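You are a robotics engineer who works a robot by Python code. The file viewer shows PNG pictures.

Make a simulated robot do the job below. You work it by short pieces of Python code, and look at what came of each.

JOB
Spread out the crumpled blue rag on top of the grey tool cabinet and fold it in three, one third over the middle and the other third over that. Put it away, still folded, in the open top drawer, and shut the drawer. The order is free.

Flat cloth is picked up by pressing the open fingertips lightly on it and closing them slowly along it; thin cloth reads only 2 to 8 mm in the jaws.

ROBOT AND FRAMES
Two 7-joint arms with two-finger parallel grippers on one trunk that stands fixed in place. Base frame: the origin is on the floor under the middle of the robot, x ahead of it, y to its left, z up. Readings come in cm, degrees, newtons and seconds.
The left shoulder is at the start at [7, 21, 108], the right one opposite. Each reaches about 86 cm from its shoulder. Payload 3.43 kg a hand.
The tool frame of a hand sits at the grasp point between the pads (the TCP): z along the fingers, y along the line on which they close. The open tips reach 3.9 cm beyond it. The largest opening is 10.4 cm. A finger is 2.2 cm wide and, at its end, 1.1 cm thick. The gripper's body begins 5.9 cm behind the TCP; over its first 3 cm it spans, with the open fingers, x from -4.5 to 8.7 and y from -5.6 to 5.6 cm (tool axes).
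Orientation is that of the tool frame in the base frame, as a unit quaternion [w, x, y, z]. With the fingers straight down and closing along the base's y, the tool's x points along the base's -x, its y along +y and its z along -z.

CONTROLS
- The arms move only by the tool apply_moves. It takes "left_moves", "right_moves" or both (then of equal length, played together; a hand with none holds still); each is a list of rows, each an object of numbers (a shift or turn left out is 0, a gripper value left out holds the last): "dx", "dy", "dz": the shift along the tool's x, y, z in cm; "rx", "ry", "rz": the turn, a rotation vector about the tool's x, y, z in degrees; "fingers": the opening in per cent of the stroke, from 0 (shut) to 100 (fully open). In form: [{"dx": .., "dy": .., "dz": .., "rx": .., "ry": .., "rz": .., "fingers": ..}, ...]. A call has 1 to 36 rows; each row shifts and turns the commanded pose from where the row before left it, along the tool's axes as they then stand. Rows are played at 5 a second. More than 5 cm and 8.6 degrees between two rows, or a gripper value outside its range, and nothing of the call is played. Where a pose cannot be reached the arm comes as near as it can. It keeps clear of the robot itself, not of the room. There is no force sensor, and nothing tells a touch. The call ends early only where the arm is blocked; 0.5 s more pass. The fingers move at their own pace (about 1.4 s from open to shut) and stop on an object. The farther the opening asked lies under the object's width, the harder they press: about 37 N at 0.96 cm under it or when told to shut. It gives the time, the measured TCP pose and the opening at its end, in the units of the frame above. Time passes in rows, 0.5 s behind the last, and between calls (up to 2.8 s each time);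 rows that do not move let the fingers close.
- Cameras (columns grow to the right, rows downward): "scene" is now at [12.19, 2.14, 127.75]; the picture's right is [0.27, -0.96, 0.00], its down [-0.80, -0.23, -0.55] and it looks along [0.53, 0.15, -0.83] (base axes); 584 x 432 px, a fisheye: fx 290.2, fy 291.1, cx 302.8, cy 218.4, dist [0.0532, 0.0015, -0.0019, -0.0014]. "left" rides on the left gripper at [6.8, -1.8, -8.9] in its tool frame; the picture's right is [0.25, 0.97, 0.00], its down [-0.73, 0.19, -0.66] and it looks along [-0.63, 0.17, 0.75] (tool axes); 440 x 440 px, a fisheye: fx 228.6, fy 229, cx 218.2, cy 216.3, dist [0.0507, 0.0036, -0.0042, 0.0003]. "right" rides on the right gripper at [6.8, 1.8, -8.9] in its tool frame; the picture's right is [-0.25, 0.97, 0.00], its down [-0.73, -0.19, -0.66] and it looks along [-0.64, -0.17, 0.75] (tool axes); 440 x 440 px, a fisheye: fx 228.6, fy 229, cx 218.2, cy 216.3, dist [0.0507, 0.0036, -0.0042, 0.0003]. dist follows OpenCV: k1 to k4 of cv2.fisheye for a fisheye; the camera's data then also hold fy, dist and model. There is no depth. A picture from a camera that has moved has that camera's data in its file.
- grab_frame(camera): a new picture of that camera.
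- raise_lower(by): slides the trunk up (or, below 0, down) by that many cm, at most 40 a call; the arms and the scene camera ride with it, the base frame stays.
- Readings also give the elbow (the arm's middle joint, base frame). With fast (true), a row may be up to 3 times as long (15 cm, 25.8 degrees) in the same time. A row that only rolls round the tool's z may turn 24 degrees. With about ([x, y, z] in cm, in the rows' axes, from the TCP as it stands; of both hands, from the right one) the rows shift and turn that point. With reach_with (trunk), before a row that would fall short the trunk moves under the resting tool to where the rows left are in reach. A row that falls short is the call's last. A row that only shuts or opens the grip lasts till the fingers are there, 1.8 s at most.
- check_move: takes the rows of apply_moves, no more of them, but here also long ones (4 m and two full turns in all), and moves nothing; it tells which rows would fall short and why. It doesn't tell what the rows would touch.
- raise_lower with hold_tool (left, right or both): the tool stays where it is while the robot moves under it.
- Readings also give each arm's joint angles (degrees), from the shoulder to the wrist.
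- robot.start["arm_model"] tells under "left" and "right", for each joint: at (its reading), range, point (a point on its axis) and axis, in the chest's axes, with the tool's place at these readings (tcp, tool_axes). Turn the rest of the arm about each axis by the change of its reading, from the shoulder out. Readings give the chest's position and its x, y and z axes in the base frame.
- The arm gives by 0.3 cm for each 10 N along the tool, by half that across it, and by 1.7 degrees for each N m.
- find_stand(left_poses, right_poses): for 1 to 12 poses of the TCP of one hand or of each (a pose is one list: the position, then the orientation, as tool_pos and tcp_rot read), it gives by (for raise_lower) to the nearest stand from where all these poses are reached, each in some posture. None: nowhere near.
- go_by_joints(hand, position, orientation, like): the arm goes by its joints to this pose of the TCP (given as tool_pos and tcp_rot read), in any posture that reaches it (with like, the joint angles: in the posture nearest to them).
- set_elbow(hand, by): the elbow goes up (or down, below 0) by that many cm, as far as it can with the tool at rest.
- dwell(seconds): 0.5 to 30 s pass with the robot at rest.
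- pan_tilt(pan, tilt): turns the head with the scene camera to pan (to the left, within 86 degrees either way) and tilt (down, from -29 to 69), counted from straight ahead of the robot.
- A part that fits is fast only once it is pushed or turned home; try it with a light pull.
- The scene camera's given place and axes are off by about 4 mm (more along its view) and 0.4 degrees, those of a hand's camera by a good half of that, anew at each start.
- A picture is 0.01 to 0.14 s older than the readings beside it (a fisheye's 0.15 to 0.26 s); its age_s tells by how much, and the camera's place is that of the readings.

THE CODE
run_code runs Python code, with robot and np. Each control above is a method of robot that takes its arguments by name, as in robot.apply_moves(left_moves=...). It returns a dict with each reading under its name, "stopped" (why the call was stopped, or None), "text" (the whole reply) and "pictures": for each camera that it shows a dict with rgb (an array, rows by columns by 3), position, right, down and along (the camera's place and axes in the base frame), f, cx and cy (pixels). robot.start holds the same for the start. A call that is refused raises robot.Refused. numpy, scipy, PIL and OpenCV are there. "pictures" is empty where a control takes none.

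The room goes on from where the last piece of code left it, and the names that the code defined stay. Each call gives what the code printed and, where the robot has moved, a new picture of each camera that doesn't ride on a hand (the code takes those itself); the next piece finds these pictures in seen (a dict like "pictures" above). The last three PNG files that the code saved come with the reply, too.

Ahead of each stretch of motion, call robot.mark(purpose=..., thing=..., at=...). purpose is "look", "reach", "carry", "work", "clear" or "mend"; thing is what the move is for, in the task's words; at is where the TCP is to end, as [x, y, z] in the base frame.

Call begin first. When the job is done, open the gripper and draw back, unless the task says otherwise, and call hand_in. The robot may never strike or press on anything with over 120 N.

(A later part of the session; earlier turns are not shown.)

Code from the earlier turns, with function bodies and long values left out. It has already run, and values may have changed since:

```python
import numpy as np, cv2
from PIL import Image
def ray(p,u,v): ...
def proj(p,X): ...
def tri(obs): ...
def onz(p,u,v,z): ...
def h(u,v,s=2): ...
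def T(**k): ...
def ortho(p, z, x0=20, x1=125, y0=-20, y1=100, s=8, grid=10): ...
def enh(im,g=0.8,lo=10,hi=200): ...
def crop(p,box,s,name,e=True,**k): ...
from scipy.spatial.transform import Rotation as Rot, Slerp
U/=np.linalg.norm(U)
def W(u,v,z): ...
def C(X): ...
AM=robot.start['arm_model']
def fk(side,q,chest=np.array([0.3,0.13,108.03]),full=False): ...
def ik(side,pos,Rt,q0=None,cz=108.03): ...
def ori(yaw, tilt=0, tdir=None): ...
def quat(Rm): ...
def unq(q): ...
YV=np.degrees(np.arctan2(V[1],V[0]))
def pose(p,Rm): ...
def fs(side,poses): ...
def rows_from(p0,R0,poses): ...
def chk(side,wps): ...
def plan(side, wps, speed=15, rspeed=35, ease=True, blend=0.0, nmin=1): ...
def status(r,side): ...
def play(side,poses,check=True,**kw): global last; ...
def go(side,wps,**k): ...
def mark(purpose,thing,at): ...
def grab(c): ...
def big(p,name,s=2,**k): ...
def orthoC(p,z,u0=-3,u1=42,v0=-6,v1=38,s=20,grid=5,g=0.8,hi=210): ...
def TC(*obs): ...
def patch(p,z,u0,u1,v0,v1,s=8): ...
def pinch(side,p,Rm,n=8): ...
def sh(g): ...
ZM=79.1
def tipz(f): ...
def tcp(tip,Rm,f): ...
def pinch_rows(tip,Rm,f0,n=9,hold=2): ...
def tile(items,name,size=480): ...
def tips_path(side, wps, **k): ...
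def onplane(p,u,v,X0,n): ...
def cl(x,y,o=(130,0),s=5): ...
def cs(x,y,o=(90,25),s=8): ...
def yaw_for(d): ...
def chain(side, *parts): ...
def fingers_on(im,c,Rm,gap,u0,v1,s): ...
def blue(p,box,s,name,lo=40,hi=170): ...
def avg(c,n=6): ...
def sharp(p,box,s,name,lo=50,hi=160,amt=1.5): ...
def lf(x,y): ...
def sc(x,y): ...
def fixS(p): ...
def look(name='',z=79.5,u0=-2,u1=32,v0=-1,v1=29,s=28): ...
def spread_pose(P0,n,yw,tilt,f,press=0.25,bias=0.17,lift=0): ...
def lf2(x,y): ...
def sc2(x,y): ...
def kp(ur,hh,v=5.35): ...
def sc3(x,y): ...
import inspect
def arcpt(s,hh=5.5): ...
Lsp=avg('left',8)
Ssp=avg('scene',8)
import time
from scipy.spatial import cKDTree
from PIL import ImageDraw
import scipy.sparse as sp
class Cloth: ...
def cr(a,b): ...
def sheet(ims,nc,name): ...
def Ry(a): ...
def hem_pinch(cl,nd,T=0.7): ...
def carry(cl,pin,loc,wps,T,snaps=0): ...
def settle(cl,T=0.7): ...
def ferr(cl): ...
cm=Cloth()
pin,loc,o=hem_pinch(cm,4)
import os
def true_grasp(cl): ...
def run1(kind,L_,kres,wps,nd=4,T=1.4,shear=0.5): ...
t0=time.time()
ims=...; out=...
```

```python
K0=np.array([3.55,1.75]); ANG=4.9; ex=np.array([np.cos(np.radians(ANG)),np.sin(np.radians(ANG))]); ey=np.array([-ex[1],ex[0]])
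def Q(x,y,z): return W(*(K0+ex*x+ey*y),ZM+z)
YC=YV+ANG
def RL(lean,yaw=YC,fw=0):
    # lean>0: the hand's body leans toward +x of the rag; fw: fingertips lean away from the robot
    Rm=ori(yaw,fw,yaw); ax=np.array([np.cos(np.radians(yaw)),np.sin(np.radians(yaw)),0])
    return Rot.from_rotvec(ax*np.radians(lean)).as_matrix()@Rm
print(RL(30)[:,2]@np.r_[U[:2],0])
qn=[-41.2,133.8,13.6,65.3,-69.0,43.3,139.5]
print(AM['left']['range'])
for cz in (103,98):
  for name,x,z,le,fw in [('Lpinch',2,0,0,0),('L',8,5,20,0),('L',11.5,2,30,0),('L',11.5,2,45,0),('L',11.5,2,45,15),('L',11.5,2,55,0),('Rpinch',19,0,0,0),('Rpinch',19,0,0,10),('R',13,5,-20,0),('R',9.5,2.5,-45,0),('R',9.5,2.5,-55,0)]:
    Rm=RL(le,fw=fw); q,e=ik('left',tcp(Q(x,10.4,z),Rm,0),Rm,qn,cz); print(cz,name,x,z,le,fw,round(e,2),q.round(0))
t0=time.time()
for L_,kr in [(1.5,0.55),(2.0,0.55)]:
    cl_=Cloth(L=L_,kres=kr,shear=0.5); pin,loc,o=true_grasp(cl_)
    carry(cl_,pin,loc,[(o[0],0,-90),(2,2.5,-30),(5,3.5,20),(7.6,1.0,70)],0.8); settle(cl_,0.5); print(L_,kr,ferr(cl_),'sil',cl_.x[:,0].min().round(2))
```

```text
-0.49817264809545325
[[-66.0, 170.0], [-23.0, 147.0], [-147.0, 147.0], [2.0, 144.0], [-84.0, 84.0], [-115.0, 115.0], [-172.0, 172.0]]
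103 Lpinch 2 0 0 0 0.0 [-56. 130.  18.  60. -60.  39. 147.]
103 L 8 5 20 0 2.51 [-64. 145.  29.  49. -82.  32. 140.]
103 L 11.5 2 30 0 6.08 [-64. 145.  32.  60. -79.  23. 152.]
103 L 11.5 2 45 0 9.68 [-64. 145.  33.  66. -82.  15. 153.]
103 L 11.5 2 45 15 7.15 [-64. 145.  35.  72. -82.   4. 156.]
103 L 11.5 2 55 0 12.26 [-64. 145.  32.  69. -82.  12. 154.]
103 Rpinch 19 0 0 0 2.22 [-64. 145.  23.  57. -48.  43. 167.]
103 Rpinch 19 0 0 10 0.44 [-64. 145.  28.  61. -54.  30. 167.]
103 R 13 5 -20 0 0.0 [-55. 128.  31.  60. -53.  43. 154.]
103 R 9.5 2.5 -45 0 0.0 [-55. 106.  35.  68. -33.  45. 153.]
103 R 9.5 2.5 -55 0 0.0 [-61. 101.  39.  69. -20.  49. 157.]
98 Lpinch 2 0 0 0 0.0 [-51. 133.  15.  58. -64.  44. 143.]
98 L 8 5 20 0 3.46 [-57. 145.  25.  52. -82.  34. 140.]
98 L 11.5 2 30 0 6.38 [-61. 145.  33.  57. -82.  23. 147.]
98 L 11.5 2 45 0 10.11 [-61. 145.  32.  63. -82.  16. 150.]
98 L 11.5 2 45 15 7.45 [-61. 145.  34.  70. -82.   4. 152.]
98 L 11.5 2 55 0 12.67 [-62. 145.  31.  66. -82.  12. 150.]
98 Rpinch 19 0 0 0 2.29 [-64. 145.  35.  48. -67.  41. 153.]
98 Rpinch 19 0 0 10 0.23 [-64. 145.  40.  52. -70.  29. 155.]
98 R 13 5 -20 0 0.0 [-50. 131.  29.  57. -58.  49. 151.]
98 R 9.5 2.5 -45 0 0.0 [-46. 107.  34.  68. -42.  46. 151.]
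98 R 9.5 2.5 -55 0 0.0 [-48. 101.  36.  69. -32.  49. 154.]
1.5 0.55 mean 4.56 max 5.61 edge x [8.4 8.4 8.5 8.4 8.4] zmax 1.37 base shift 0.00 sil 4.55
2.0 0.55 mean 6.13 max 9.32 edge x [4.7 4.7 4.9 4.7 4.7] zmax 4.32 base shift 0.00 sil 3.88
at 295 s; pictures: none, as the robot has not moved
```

```python
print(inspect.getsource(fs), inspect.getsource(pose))
rng=np.random.default_rng(0); lo,hi=np.array(AM['left']['range']).T
def gik(pos,Rm,cz,n=14):
    res=[]
    for k in range(n):
        q,e=ik('left',pos,Rm,rng.uniform(lo,hi)*0.9,cz); res.append((round(e,2),q.round(0).tolist()))
    res.sort(); return res[:2]
for name,x,z,le,fw,yw in [('L45',11.5,2,45,0,YC),('L30',11.5,2,30,0,YC),('L45fw25',11.5,2,45,25,YC),('Lpinch',2,0,0,0,YC)]:
    Rm=RL(le,yw,fw); P=tcp(Q(x,10.4,z),Rm,0)
    print(name, robot.find_stand(left_poses=[list(map(float,P))+list(map(float,quat(Rm)))])['text'][:300])
    R2=Rm@Rot.from_euler('z',180,degrees=True).as_matrix()
    print(' flipped', robot.find_stand(left_poses=[list(map(float,P))+list(map(float,quat(R2)))])['text'][:300])
    for cz in (88,103,118,130): print('  ',cz,gik(P,Rm,cz,8)[0],gik(P,R2,cz,8)[0])
```

```text
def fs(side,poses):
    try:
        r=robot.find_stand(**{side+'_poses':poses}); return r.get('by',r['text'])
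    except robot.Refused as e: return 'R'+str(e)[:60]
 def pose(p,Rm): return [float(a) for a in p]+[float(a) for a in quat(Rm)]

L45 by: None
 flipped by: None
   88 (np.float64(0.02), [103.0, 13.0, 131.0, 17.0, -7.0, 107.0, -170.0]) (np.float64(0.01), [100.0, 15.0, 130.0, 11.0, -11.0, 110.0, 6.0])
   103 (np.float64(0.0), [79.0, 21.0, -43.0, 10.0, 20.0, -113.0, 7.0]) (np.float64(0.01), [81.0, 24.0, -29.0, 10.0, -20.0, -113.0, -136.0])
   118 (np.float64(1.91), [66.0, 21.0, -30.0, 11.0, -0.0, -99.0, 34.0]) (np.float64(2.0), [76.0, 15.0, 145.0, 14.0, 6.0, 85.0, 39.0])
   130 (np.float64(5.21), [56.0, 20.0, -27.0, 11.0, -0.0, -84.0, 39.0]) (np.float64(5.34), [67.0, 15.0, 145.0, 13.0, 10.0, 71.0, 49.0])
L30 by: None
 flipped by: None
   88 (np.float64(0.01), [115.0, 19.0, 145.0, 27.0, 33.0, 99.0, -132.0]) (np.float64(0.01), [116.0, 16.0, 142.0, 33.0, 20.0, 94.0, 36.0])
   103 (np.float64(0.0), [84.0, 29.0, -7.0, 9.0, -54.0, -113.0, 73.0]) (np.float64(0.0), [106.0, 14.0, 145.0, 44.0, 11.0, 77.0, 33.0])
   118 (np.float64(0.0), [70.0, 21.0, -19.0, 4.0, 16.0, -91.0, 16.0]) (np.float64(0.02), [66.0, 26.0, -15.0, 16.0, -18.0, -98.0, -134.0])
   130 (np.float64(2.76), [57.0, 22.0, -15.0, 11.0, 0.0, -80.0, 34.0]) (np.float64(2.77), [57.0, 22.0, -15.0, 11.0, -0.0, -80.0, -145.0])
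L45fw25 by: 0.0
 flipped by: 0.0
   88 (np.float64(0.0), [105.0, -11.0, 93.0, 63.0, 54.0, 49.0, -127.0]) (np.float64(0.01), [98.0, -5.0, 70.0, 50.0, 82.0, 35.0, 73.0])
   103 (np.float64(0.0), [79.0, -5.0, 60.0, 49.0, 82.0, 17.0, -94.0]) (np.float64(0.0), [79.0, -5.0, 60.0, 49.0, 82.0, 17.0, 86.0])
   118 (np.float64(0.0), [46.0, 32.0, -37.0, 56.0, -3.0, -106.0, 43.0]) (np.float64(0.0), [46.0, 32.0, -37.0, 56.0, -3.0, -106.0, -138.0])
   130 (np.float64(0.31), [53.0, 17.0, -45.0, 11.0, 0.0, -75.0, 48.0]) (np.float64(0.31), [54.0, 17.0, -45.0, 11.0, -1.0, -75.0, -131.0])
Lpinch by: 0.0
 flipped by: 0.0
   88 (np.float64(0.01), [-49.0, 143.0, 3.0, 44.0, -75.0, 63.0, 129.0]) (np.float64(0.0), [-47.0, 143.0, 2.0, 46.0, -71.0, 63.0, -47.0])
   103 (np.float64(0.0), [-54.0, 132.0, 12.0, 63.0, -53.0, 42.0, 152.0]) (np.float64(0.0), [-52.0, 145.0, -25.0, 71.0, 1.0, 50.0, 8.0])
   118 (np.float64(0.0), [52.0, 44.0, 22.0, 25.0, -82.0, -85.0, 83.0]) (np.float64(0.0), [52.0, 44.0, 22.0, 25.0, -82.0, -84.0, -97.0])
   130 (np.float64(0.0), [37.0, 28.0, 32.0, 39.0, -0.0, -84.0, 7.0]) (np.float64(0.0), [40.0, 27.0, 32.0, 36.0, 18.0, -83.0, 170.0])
at 295 s; pictures: scene
```

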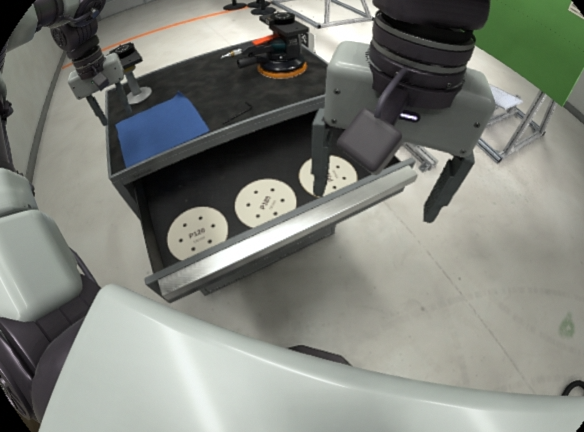

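```python
t0=time.time(); out=[]
for a in [('hem',1.6,0.55,[(5,3,0),(8,5,0),(11,4,0),(12.3,1.2,0)],3),
          ('hem',1.6,0.55,[(5,3,0),(8,5,10),(11,4,25),(12,1.5,30)],3),
          ('hem',1.6,0.55,[(5,3,0),(8,5,20),(11,4,40),(12,1.5,48)],3),
          ('hem',1.6,0.55,[(4,2,0),(7,4,0),(11,3,0),(12.5,1.0,0)],2),
          ('hem',1.6,0.55,[(5,3,0),(8,5,20),(10.5,4,40),(11,1.5,48)],4),
          ]:
    ims,e=run1(*a); out+=ims; print(a[:3],e,round(time.time()-t0))
sheet(out,5,'s0.png')
```

```text
('hem', 1.6, 0.55) mean 1.85 max 2.08 edge x [15.9 15.8 15.5 15.8 16. ] zmax 1.37 base shift 0.11 7
('hem', 1.6, 0.55) mean 1.32 max 1.57 edge x [15.5 15.3 15.  15.2 15.3] zmax 1.39 base shift 0.11 14
('hem', 1.6, 0.55) mean 1.21 max 1.45 edge x [15.3 15.2 14.9 15.1 15.2] zmax 1.41 base shift 0.11 20
('hem', 1.6, 0.55) mean 0.34 max 0.53 edge x [14.3 14.2 14.2 14.2 14.3] zmax 1.59 base shift 0.12 26
('hem', 1.6, 0.55) mean 4.33 max 12.50 edge x [2.5 5.7 8.8 5.7 2.5] zmax 5.18 base shift 0.03 33
at 295 s; pictures: s0.png
```

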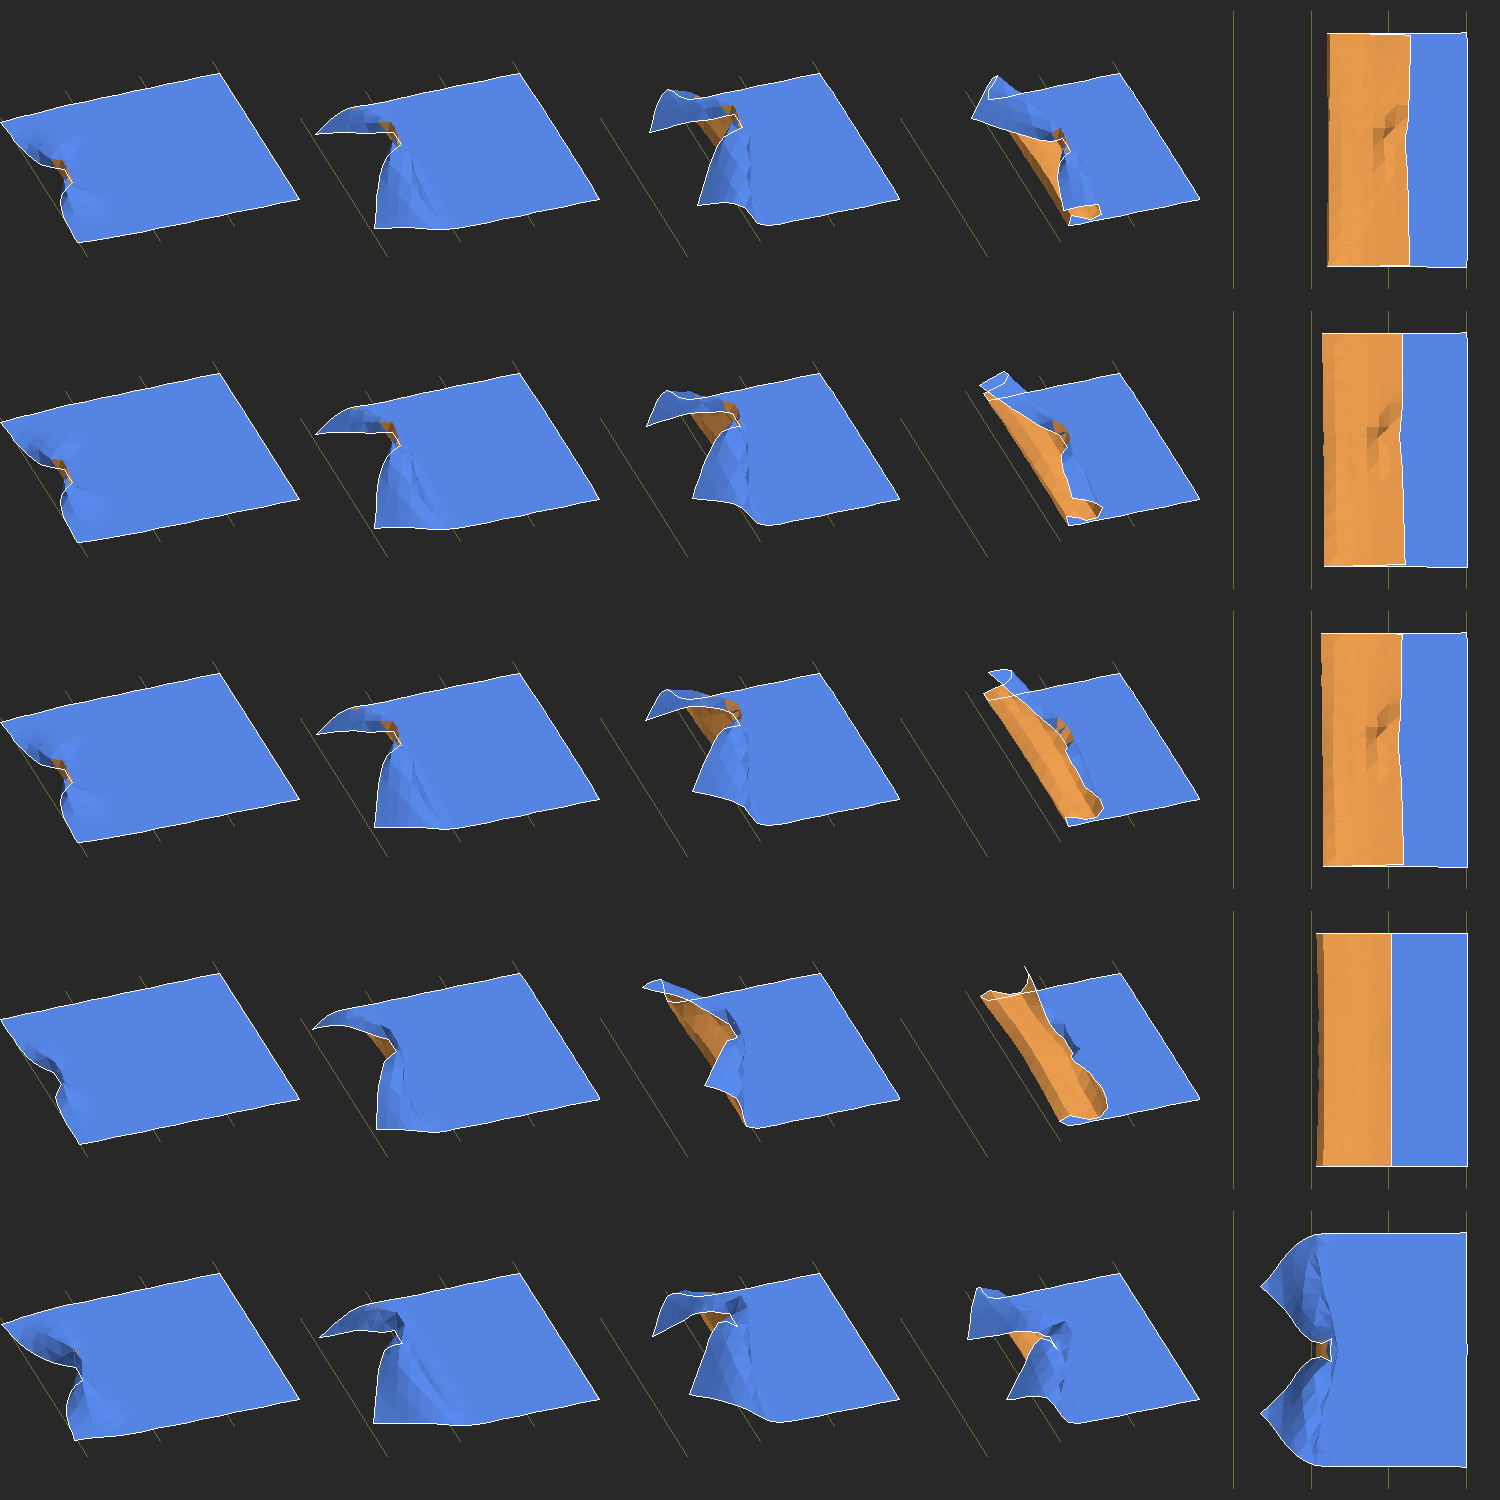

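```python
for tl,td in ((24,35),(28,35),(28,25),(30,20)):
    Re=ori(38,tl,td)
    print(tl,td,chk('left',[(tcp(W(19.3,21.6,ZM+2.5),Re,0),Re),(tcp(W(22.2,24.4,ZM+0.4),Re,0),Re),(tcp(W(21.9,23.9,ZM+3),Re,0),Re)])[:260])
t0=time.time(); out=[]
for a in [('hem',1.6,0.55,[(5,3,0),(8,5,0),(12,4,0),(14.5,1.0,0),(10.5,1.0,0)],4,2.0),
          ('hem',1.3,0.55,[(5,3,0),(8,5,0),(12,3,0),(14,1.0,0),(10.5,1.0,0)],3,2.0),
          ('hem',1.6,0.55,[(4,1.5,0),(7,2.5,0),(10.3,1.0,0)],3,1.4),
          ('hem',1.6,0.55,[(5,3,0),(7,4,0),(9.5,3,0),(10.3,1.0,0)],3,1.4),
          ]:
    ims,e=run1(*a); out+=ims; print(a[:3],e,round(time.time()-t0))
sheet(out,5,'s0.png')
```

```text
24 35 left hand would fall short: row 2, 3 (row 2: joint 1, 2 at its end (1 is at the shoulder); short by 1.9 cm and 0.0 degrees; another posture of the arm reaches the last pose; with reach_with the robot looks for a place from which the rows are in reach)
28 35 left hand would fall short: row 2 (row 2: joint 1, 2 at its end (1 is at the shoulder); short by 0.7 cm and 0.0 degrees; another posture of the arm reaches the last pose; with reach_with the robot looks for a place from which the rows are in reach)
28 25 every row is in reach
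30 20 every row is in reach
('hem', 1.6, 0.55) mean 3.00 max 6.27 edge x [ 7.8  8.9 11.1  8.9  7.8] zmax 2.83 base shift 0.03 9
('hem', 1.3, 0.55) mean 2.91 max 11.16 edge x [ 9.2  9.5 10.7  7.8  4.1] zmax 2.40 base shift 0.04 17
('hem', 1.6, 0.55) mean 0.62 max 1.05 edge x [13.4 13.3 13.1 13.3 13.5] zmax 1.18 base shift 0.11 24
('hem', 1.6, 0.55) mean 0.81 max 5.81 edge x [13.9 13.7 12.9 10.6  8.6] zmax 5.53 base shift 0.11 30
at 295 s; pictures: scene, s0.png
```

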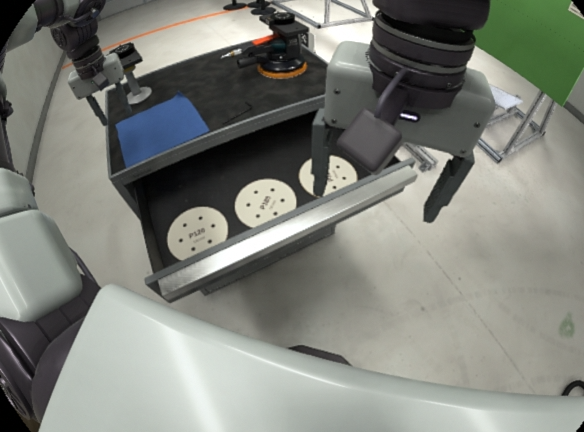

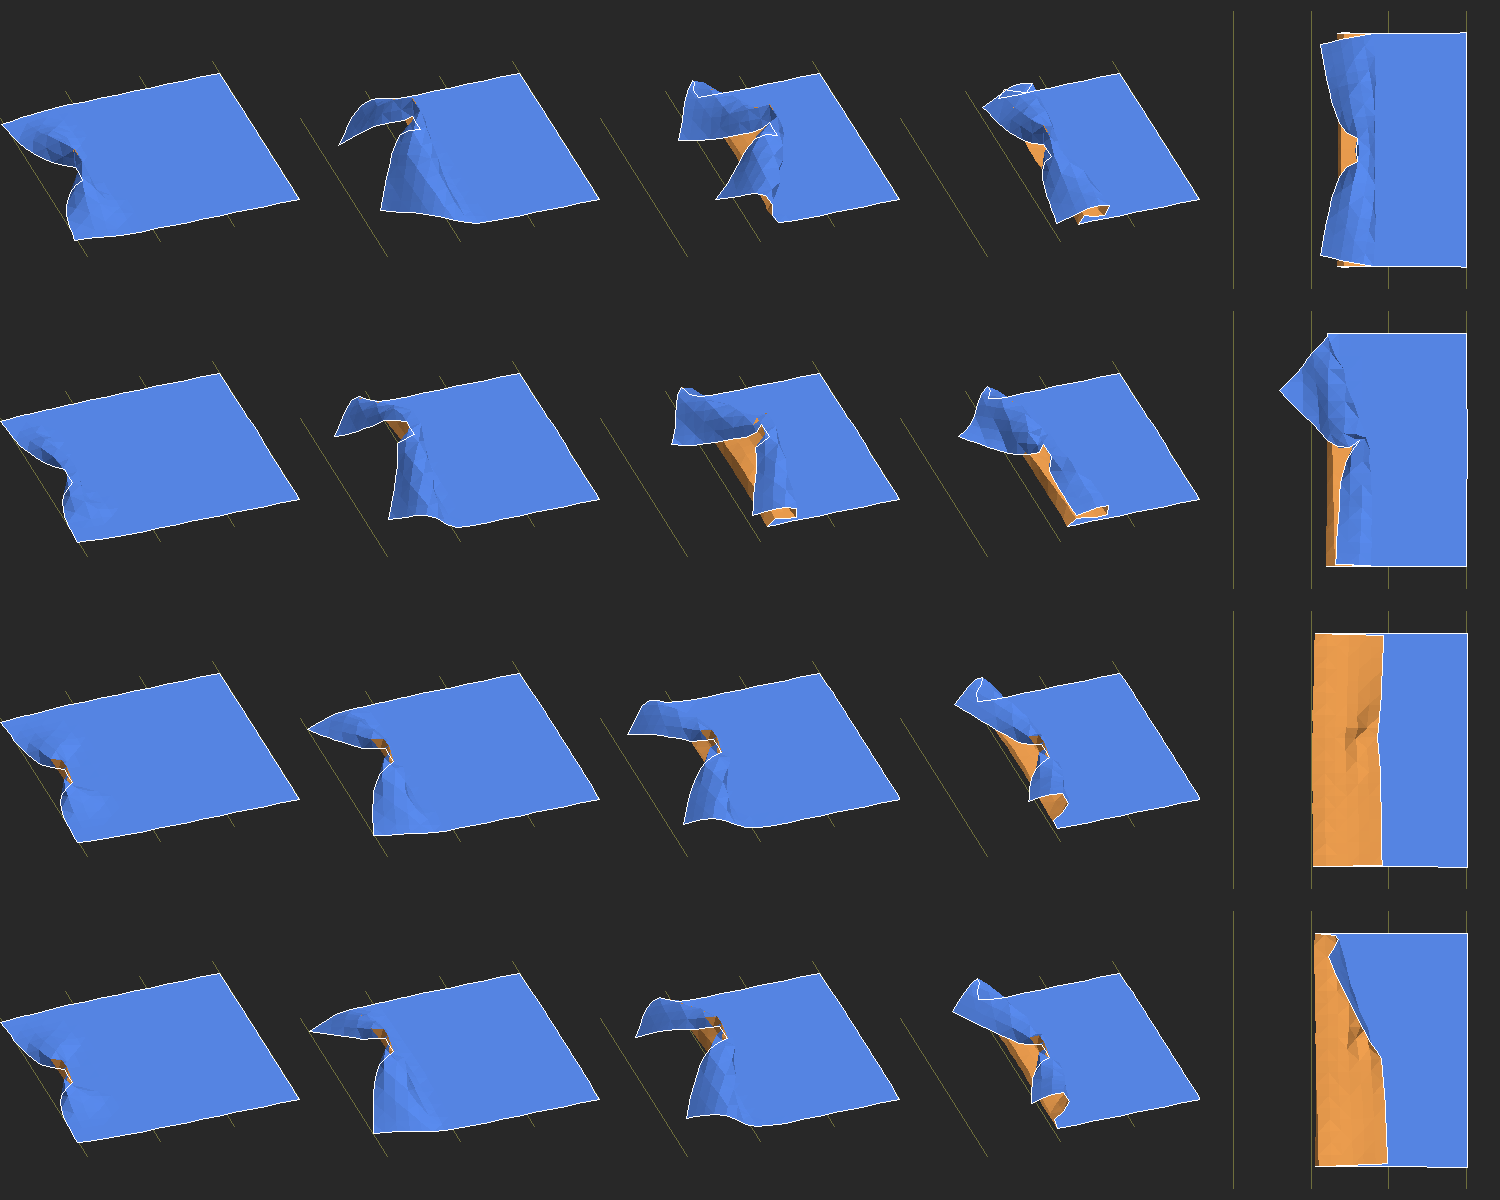

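```python
Re=ori(38,29,23)
mark('work','blue rag: smooth down the curled back-right corner',tcp(W(22.3,24.3,ZM+0.4),Re,0))
ps=chain('left',
  lambda:tips_path('left',[(W(15.5,17.5,ZM+4),ori(40,22,23),0),(W(19.0,20.9,ZM+1.1),Re,0)],speed=15,rspeed=35,blend=1.5),
  lambda:tips_path('left',[(W(20.6,22.6,ZM+0.85),Re,0),(W(22.1,24.1,ZM+0.6),Re,0),(W(22.2,24.2,ZM+0.42),Re,0)],speed=5))
print(len(ps)); r=play('left',ps)
L,S=look()
```

```text
16
t=299.1 left pos [68.95 54.37 81.79] cab [21.75 23.13 81.79] err [-0.09 -0.01  0.34] aerr 0.6 gap 0.01 q [-65.6, 143.3, 16.5, 54.6, -25.1, 23.3, 165.2] chest z 102.91 stopped None
at 299 s; pictures: scene, a.png, b.png, c.png
```

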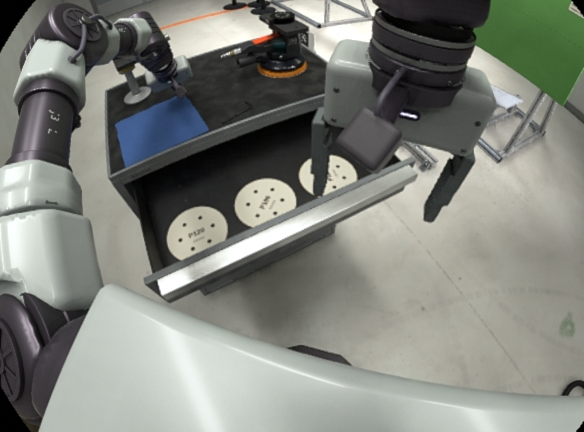

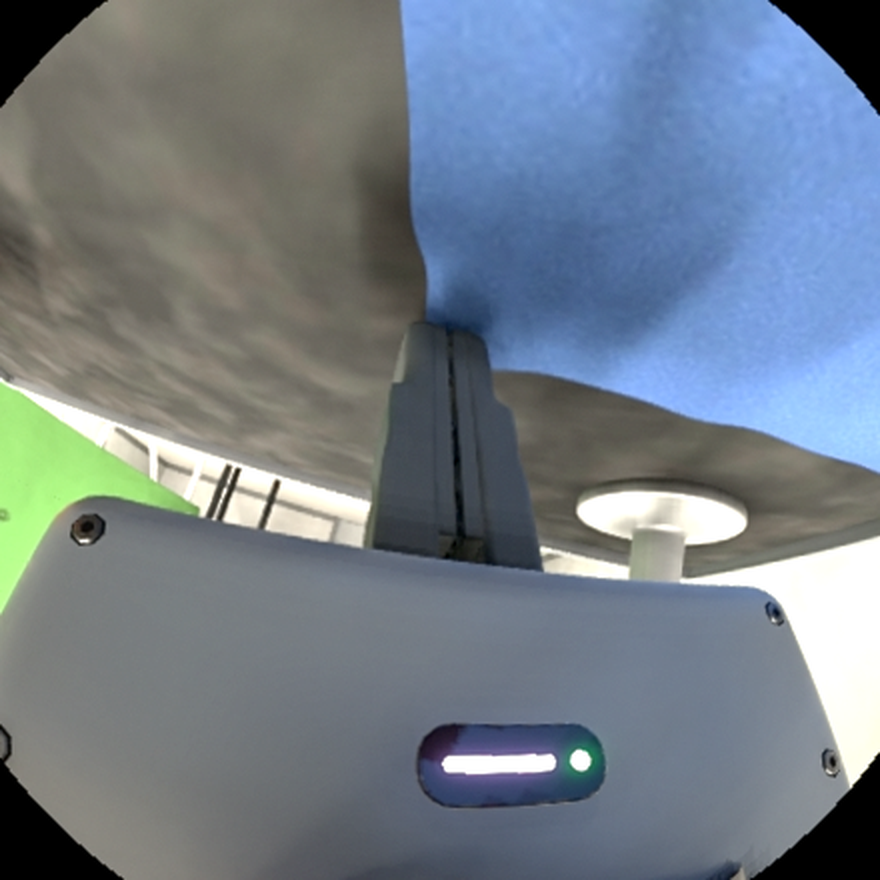

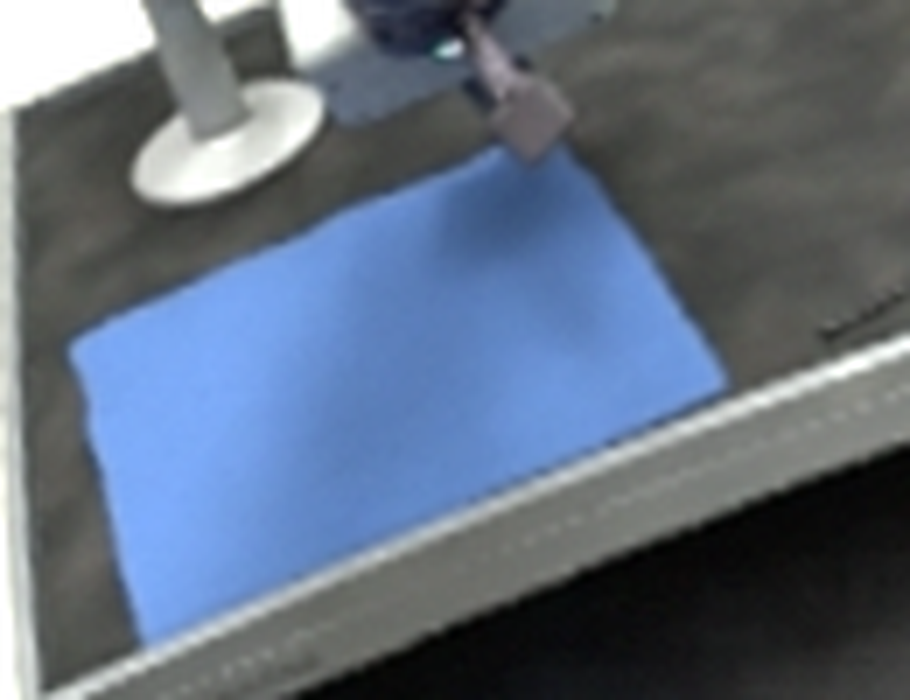

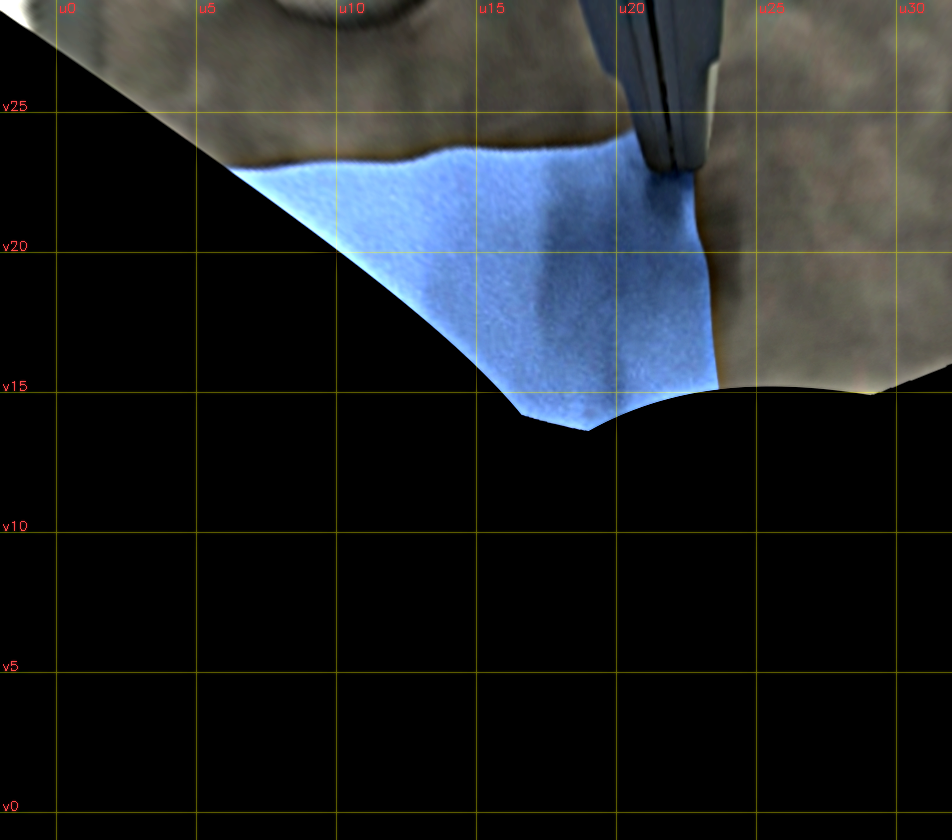

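```python
def carry3(cl,pin,loc,wps,T,snaps=0,box=True):
    wps=np.array(wps,float); ss=np.r_[0,np.cumsum(np.linalg.norm(np.diff(wps*[1,1,1,.08],axis=0),axis=1))]; n=int(T/cl.dt); out=[]
    for k in range(n):
        t=ss[-1]*(k+1)/n; xx,yy,zz,a=(np.interp(t,ss,wps[:,i]) for i in range(4)); c_,s_=np.cos(np.radians(a)),np.sin(np.radians(a)); Rm=np.array([[c_,0,s_],[0,1,0],[-s_,0,c_]]); o=np.array([xx,yy,zz])
        cl.step(pin,loc@Rm.T+o,boxes=[(o+Rm@np.array([0,0,3.05]),Rm,np.array([1.3,1.2,3]))] if box else ())
        if snaps and (k+1)%(n//snaps)==0: out.append(cl.draw(az=20,el=35))
    return out
def runc(L_,wps,T=1.6):
    cl=Cloth(L=L_,kres=0.55,shear=0.5); N=cl.N; pin=np.array([0,1,N,N+1]); o=np.array([cl.h,0.5,0]); loc=(cl.x[pin]-o)@Ry(90).T
    ims=carry3(cl,pin,loc,[(o[0],0.5,0,-90)]+wps,T,snaps=3); ims.append(cl.draw()); settle(cl,0.6); return ims+[cl.draw()],ferr(cl)
t0=time.time(); out=[]
for a in [(1.6,[(2.5,.5,3,-40),(7,.5,5.5,0),(11,.5,4,0),(13,.5,1.2,0)]),
          (1.6,[(2.5,.5,4,-40),(7,.5,8,0),(13,.5,6,0),(16,0,1.2,0),(13,0.5,1.2,0)]),
          (1.3,[(2.5,.5,3,-40),(7,.5,5.5,0),(11,.5,4,0),(13,.5,1.2,0)])]:
    ims,e=runc(*a); out+=ims; print(a,e,round(time.time()-t0))
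ims,e=run1('hem',1.3,0.55,[(4,1.5,0),(7,3,0),(10,2.3,0),(11.5,1.0,0)],2); out+=ims; print(e)
sheet(out,5,'s0.png')
```

```text
(1.6, [(2.5, 0.5, 3, -40), (7, 0.5, 5.5, 0), (11, 0.5, 4, 0), (13, 0.5, 1.2, 0)]) mean 1.84 max 3.54 edge x [13.5 12.7 12.  11.2 10.5] zmax 1.50 base shift 0.15 6
(1.6, [(2.5, 0.5, 4, -40), (7, 0.5, 8, 0), (13, 0.5, 6, 0), (16, 0, 1.2, 0), (13, 0.5, 1.2, 0)]) mean 1.52 max 3.05 edge x [16.5 15.5 14.6 13.5 12.5] zmax 1.50 base shift 0.19 12
(1.3, [(2.5, 0.5, 3, -40), (7, 0.5, 5.5, 0), (11, 0.5, 4, 0), (13, 0.5, 1.2, 0)]) mean 1.93 max 3.61 edge x [13.5 12.7 11.9 11.1 10.4] zmax 1.25 base shift 0.13 18
mean 0.52 max 0.62 edge x [13.4 13.4 13.5 13.4 13.4] zmax 1.19 base shift 0.22
at 299 s; pictures: s0.png
```

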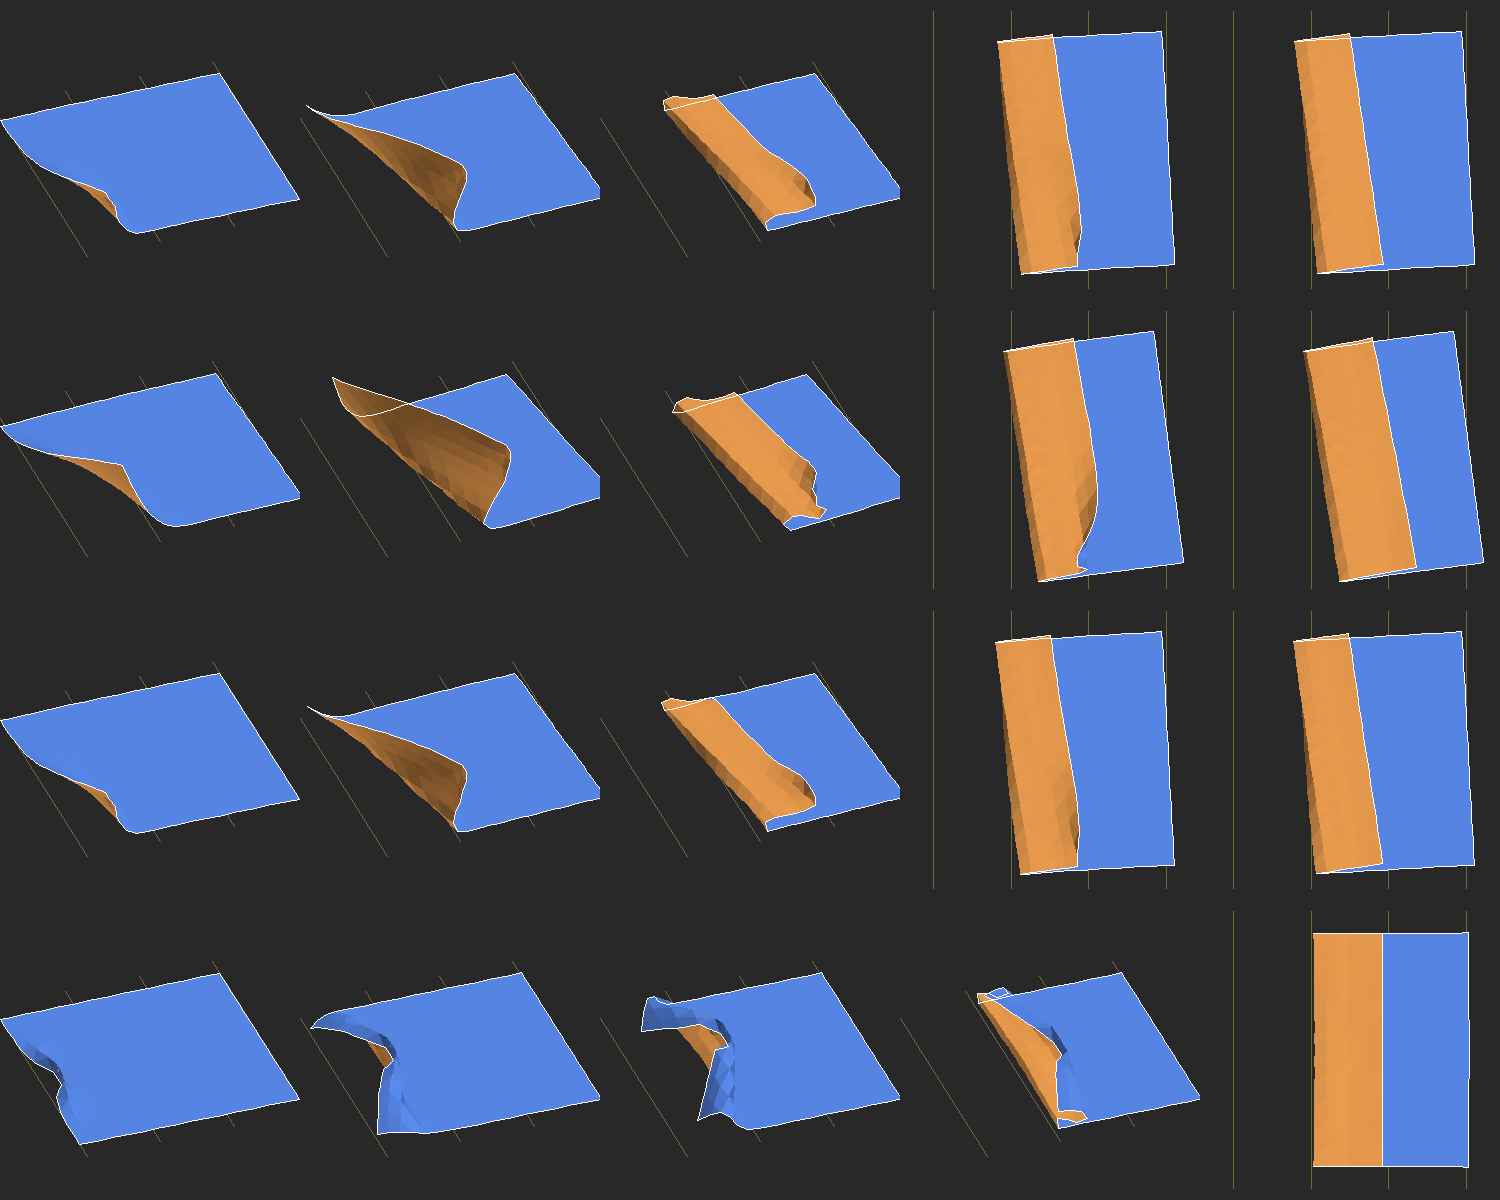

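```python
def Rzy(yaw,lean): 
    c_,s_=np.cos(np.radians(lean)),np.sin(np.radians(lean)); cy,sy=np.cos(np.radians(yaw)),np.sin(np.radians(yaw))
    return np.array([[c_,0,s_],[0,1,0],[-s_,0,c_]])@np.array([[cy,-sy,0],[sy,cy,0],[0,0,1]])
def diag_pinch(cl,k,T=0.5):
    N=cl.N; dv=np.array([1,1,0])/2**.5; d=k*cl.h*2**.5; I=lambda i,j:i*N+j
    inn=[I(k,k),I(k+1,k),I(k,k+1),I(k+1,k-1),I(k-1,k+1)]; pin=np.array([0]+inn); sd=cl.m.sum(1)/2**.5
    cl.x[:,2]+=np.where(sd<d,0.15*np.sin(np.pi*sd/d),0); p0=cl.x[pin].copy(); n=int(T/cl.dt); Rm=Rzy(45,0)
    for t in range(n):
        g=(d-0.5)*(t+1)/n; p=p0.copy(); p[0]+=g*dv
        cl.step(pin,p,boxes=[((g-0.6)*dv+[0,0,3],Rm,np.array([.55,1.2,3])),((d+0.55)*dv+[0,0,3.1],Rm,np.array([.55,1.2,3]))])
    pin=np.array([I(i,j) for i in range(2*k+1) for j in range(2*k+1) if i+j<=2*k and abs(i-j)<=1]); o=(d-0.25)*dv
    return pin,(cl.x[pin]-o)@Rm,o
def carry4(cl,pin,loc,wps,T,snaps=0):
    wps=np.array(wps,float); ss=np.r_[0,np.cumsum(np.linalg.norm(np.diff(wps*[1,1,1,.06,.06],axis=0),axis=1))]; n=int(T/cl.dt); out=[]
    for k in range(n):
        t=ss[-1]*(k+1)/n; xx,yy,zz,a,b=(np.interp(t,ss,wps[:,i]) for i in range(5)); Rm=Rzy(a,b); o=np.array([xx,yy,zz])
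        cl.step(pin,loc@Rm.T+o,boxes=[(o+Rm@np.array([0,0,3.05]),Rm,np.array([1.3,1.2,3]))])
        if snaps and (k+1)%(n//snaps)==0: out.append(cl.draw(az=20,el=35))
    return out
def rund(L_,k,wps,T=1.6,shear=0.5):
    cl=Cloth(L=L_,kres=0.55,shear=shear); pin,loc,o=diag_pinch(cl,k)
    ims=carry4(cl,pin,loc,[(o[0],o[1],0,45,0)]+wps,T,snaps=3); ims.append(cl.draw()); settle(cl,0.6); return ims+[cl.draw()],ferr(cl)
t0=time.time(); out=[]
for a in [(1.6,3,[(4,2.5,2.5,30,0),(7,2,4.3,0,0),(10,2,3,-30,0),(11,2,1.0,-45,0)]),
          (1.6,3,[(4,2.5,2.5,45,0),(7,2,4.3,45,0),(10,2,3,45,0),(11,2,1.0,45,0)]),
          (1.6,4,[(5,3.5,2,30,0),(7,3,3.3,0,0),(9.3,3,2.5,-30,0),(10,3,1.0,-45,0)]),
          (1.3,3,[(4,2.5,2.5,30,0),(7,2,4.3,0,0),(10,2,3,-30,0),(11,2,1.0,-45,0)],1.6,0.01),]:
    ims,e=rund(*a); out+=ims; print(a[:2],e,round(time.time()-t0))
sheet(out,5,'s0.png')
```

```text
(1.6, 3) mean 3.12 max 6.69 edge x [11.3 12.8 11.3  9.4  7.5] zmax 2.68 base shift 0.62 10
(1.6, 3) mean 3.29 max 7.04 edge x [10.3 11.5 10.4  8.8  7.1] zmax 2.28 base shift 0.74 19
(1.6, 4) mean 7.19 max 14.72 edge x [ 5.2  2.2  0.9  0.2 -0.2] zmax 1.70 base shift 0.67 28
(1.3, 3) mean 8.07 max 16.46 edge x [9.4 7.8 6.  5.2 6.1] zmax 3.01 base shift -10.92 47
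at 299 s; pictures: s0.png
```

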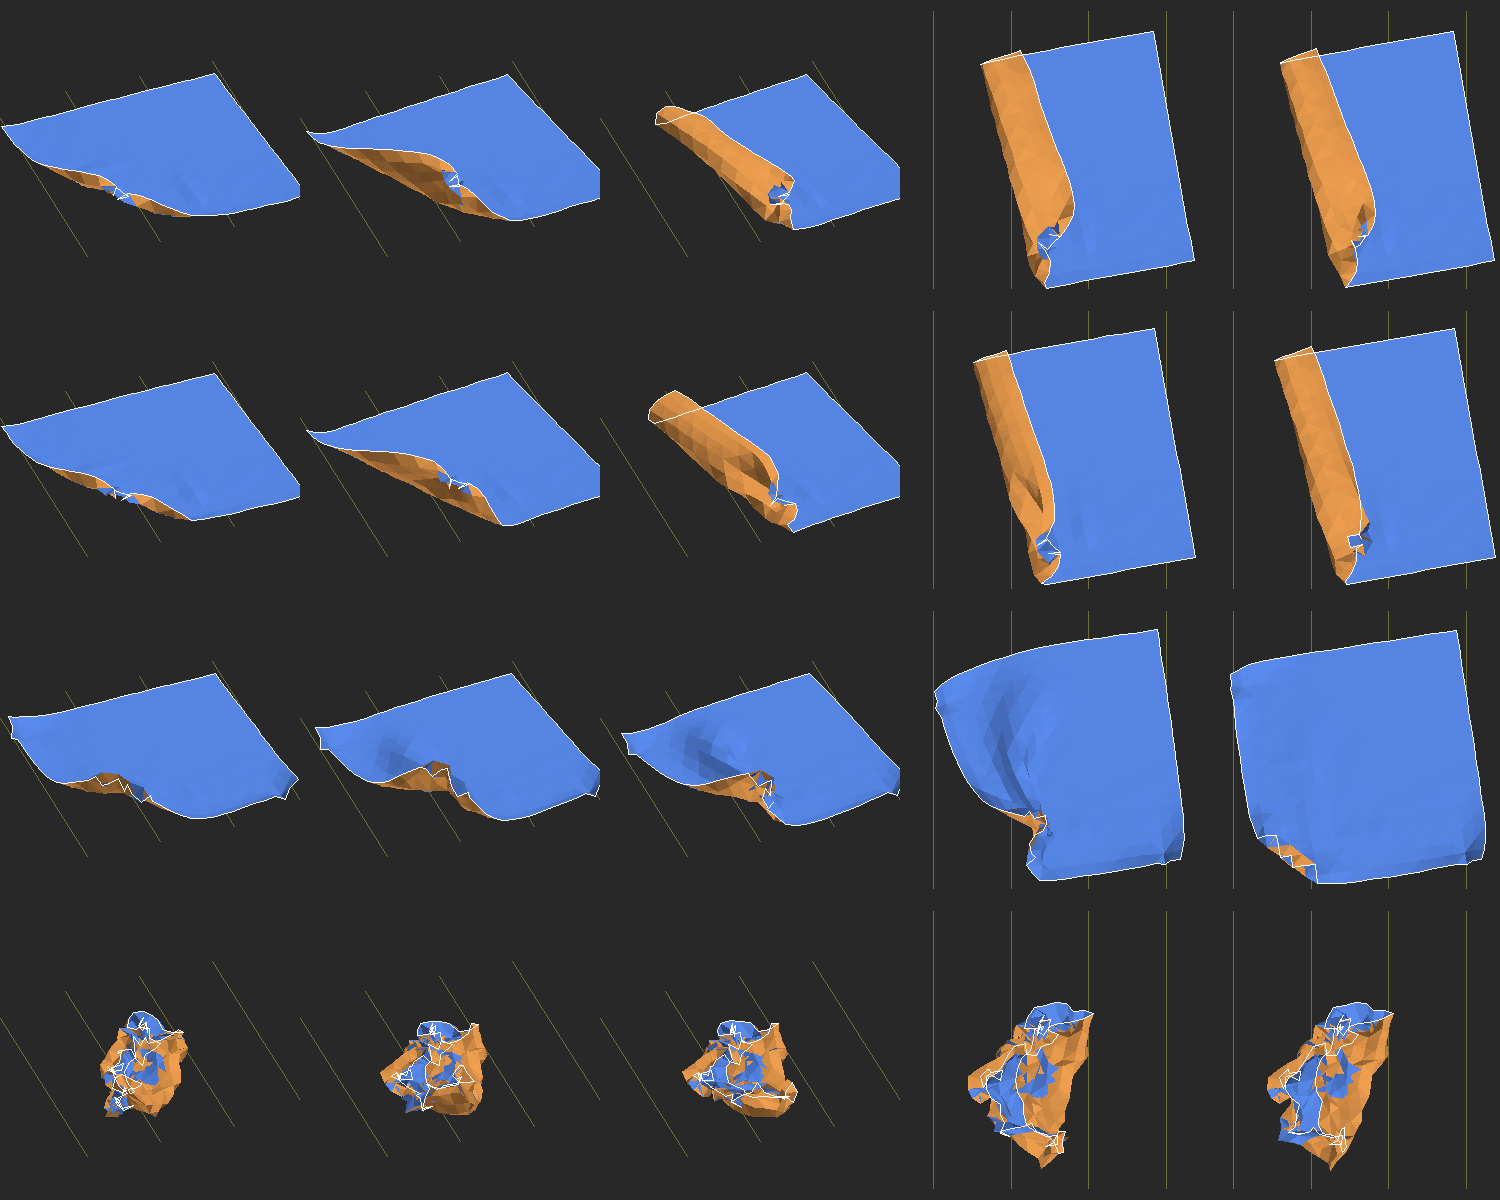

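```python
from scipy.ndimage import map_coordinates, gaussian_filter1d
Lc=avg('left',8)
def edge_prof(p,A,B,z=79.2,w=1.2,step=0.1):
    A=np.array(A,float);B=np.array(B,float); n=int(np.linalg.norm(B-A)/step); t=(B-A)/np.linalg.norm(B-A); nn=np.array([t[1],-t[0]])
    img=p['rgb'].astype(float); bl=img[...,2]-img[...,0]; out=[]; ds=np.linspace(-w,w,49)
    for i in range(n):
        pts=np.array([proj(p,W(*(A+t*i*step+nn*d),z)) for d in ds]); val=map_coordinates(bl,[pts[:,1],pts[:,0]],order=1)
        a,b=val[:6].mean(),val[-6:].mean(); out.append(-w+2*w*np.mean((val-b)/(a-b+1e-9)))
    return np.arange(n)*step,np.array(out)
im=Image.new('RGB',(1150,800),'white'); D=ImageDraw.Draw(im)
profs=[('front K4-K3',edge_prof(Lsp,(3.5,1.8),(24.55,3.5),w=0.7)),('right K3-K2',edge_prof(Lsp,(24.6,3.5),(22.8,24.3))),('left K1-K4',edge_prof(Lsp,(1.6,22.7),(3.5,1.8))),('back K2-K1 close',edge_prof(Lc,(22.8,24.4),(6,23.1)))]
for k,(nm,(s_,e_)) in enumerate(profs):
    y0=100+200*k; D.text((5,y0-90),nm,fill='black')
    for x in range(22): D.line([(40+50*x,y0-70),(40+50*x,y0+70)],fill=(220,220,220)); D.text((40+50*x,y0+70),str(x),fill='black')
    D.line([(40+50*a,y0-200*np.clip(b-np.median(e_),-.45,.45)) for a,b in zip(s_,gaussian_filter1d(e_,1.5))],fill='blue')
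im.save('s0.png')
```

```text
at 299 s; pictures: s0.png
```

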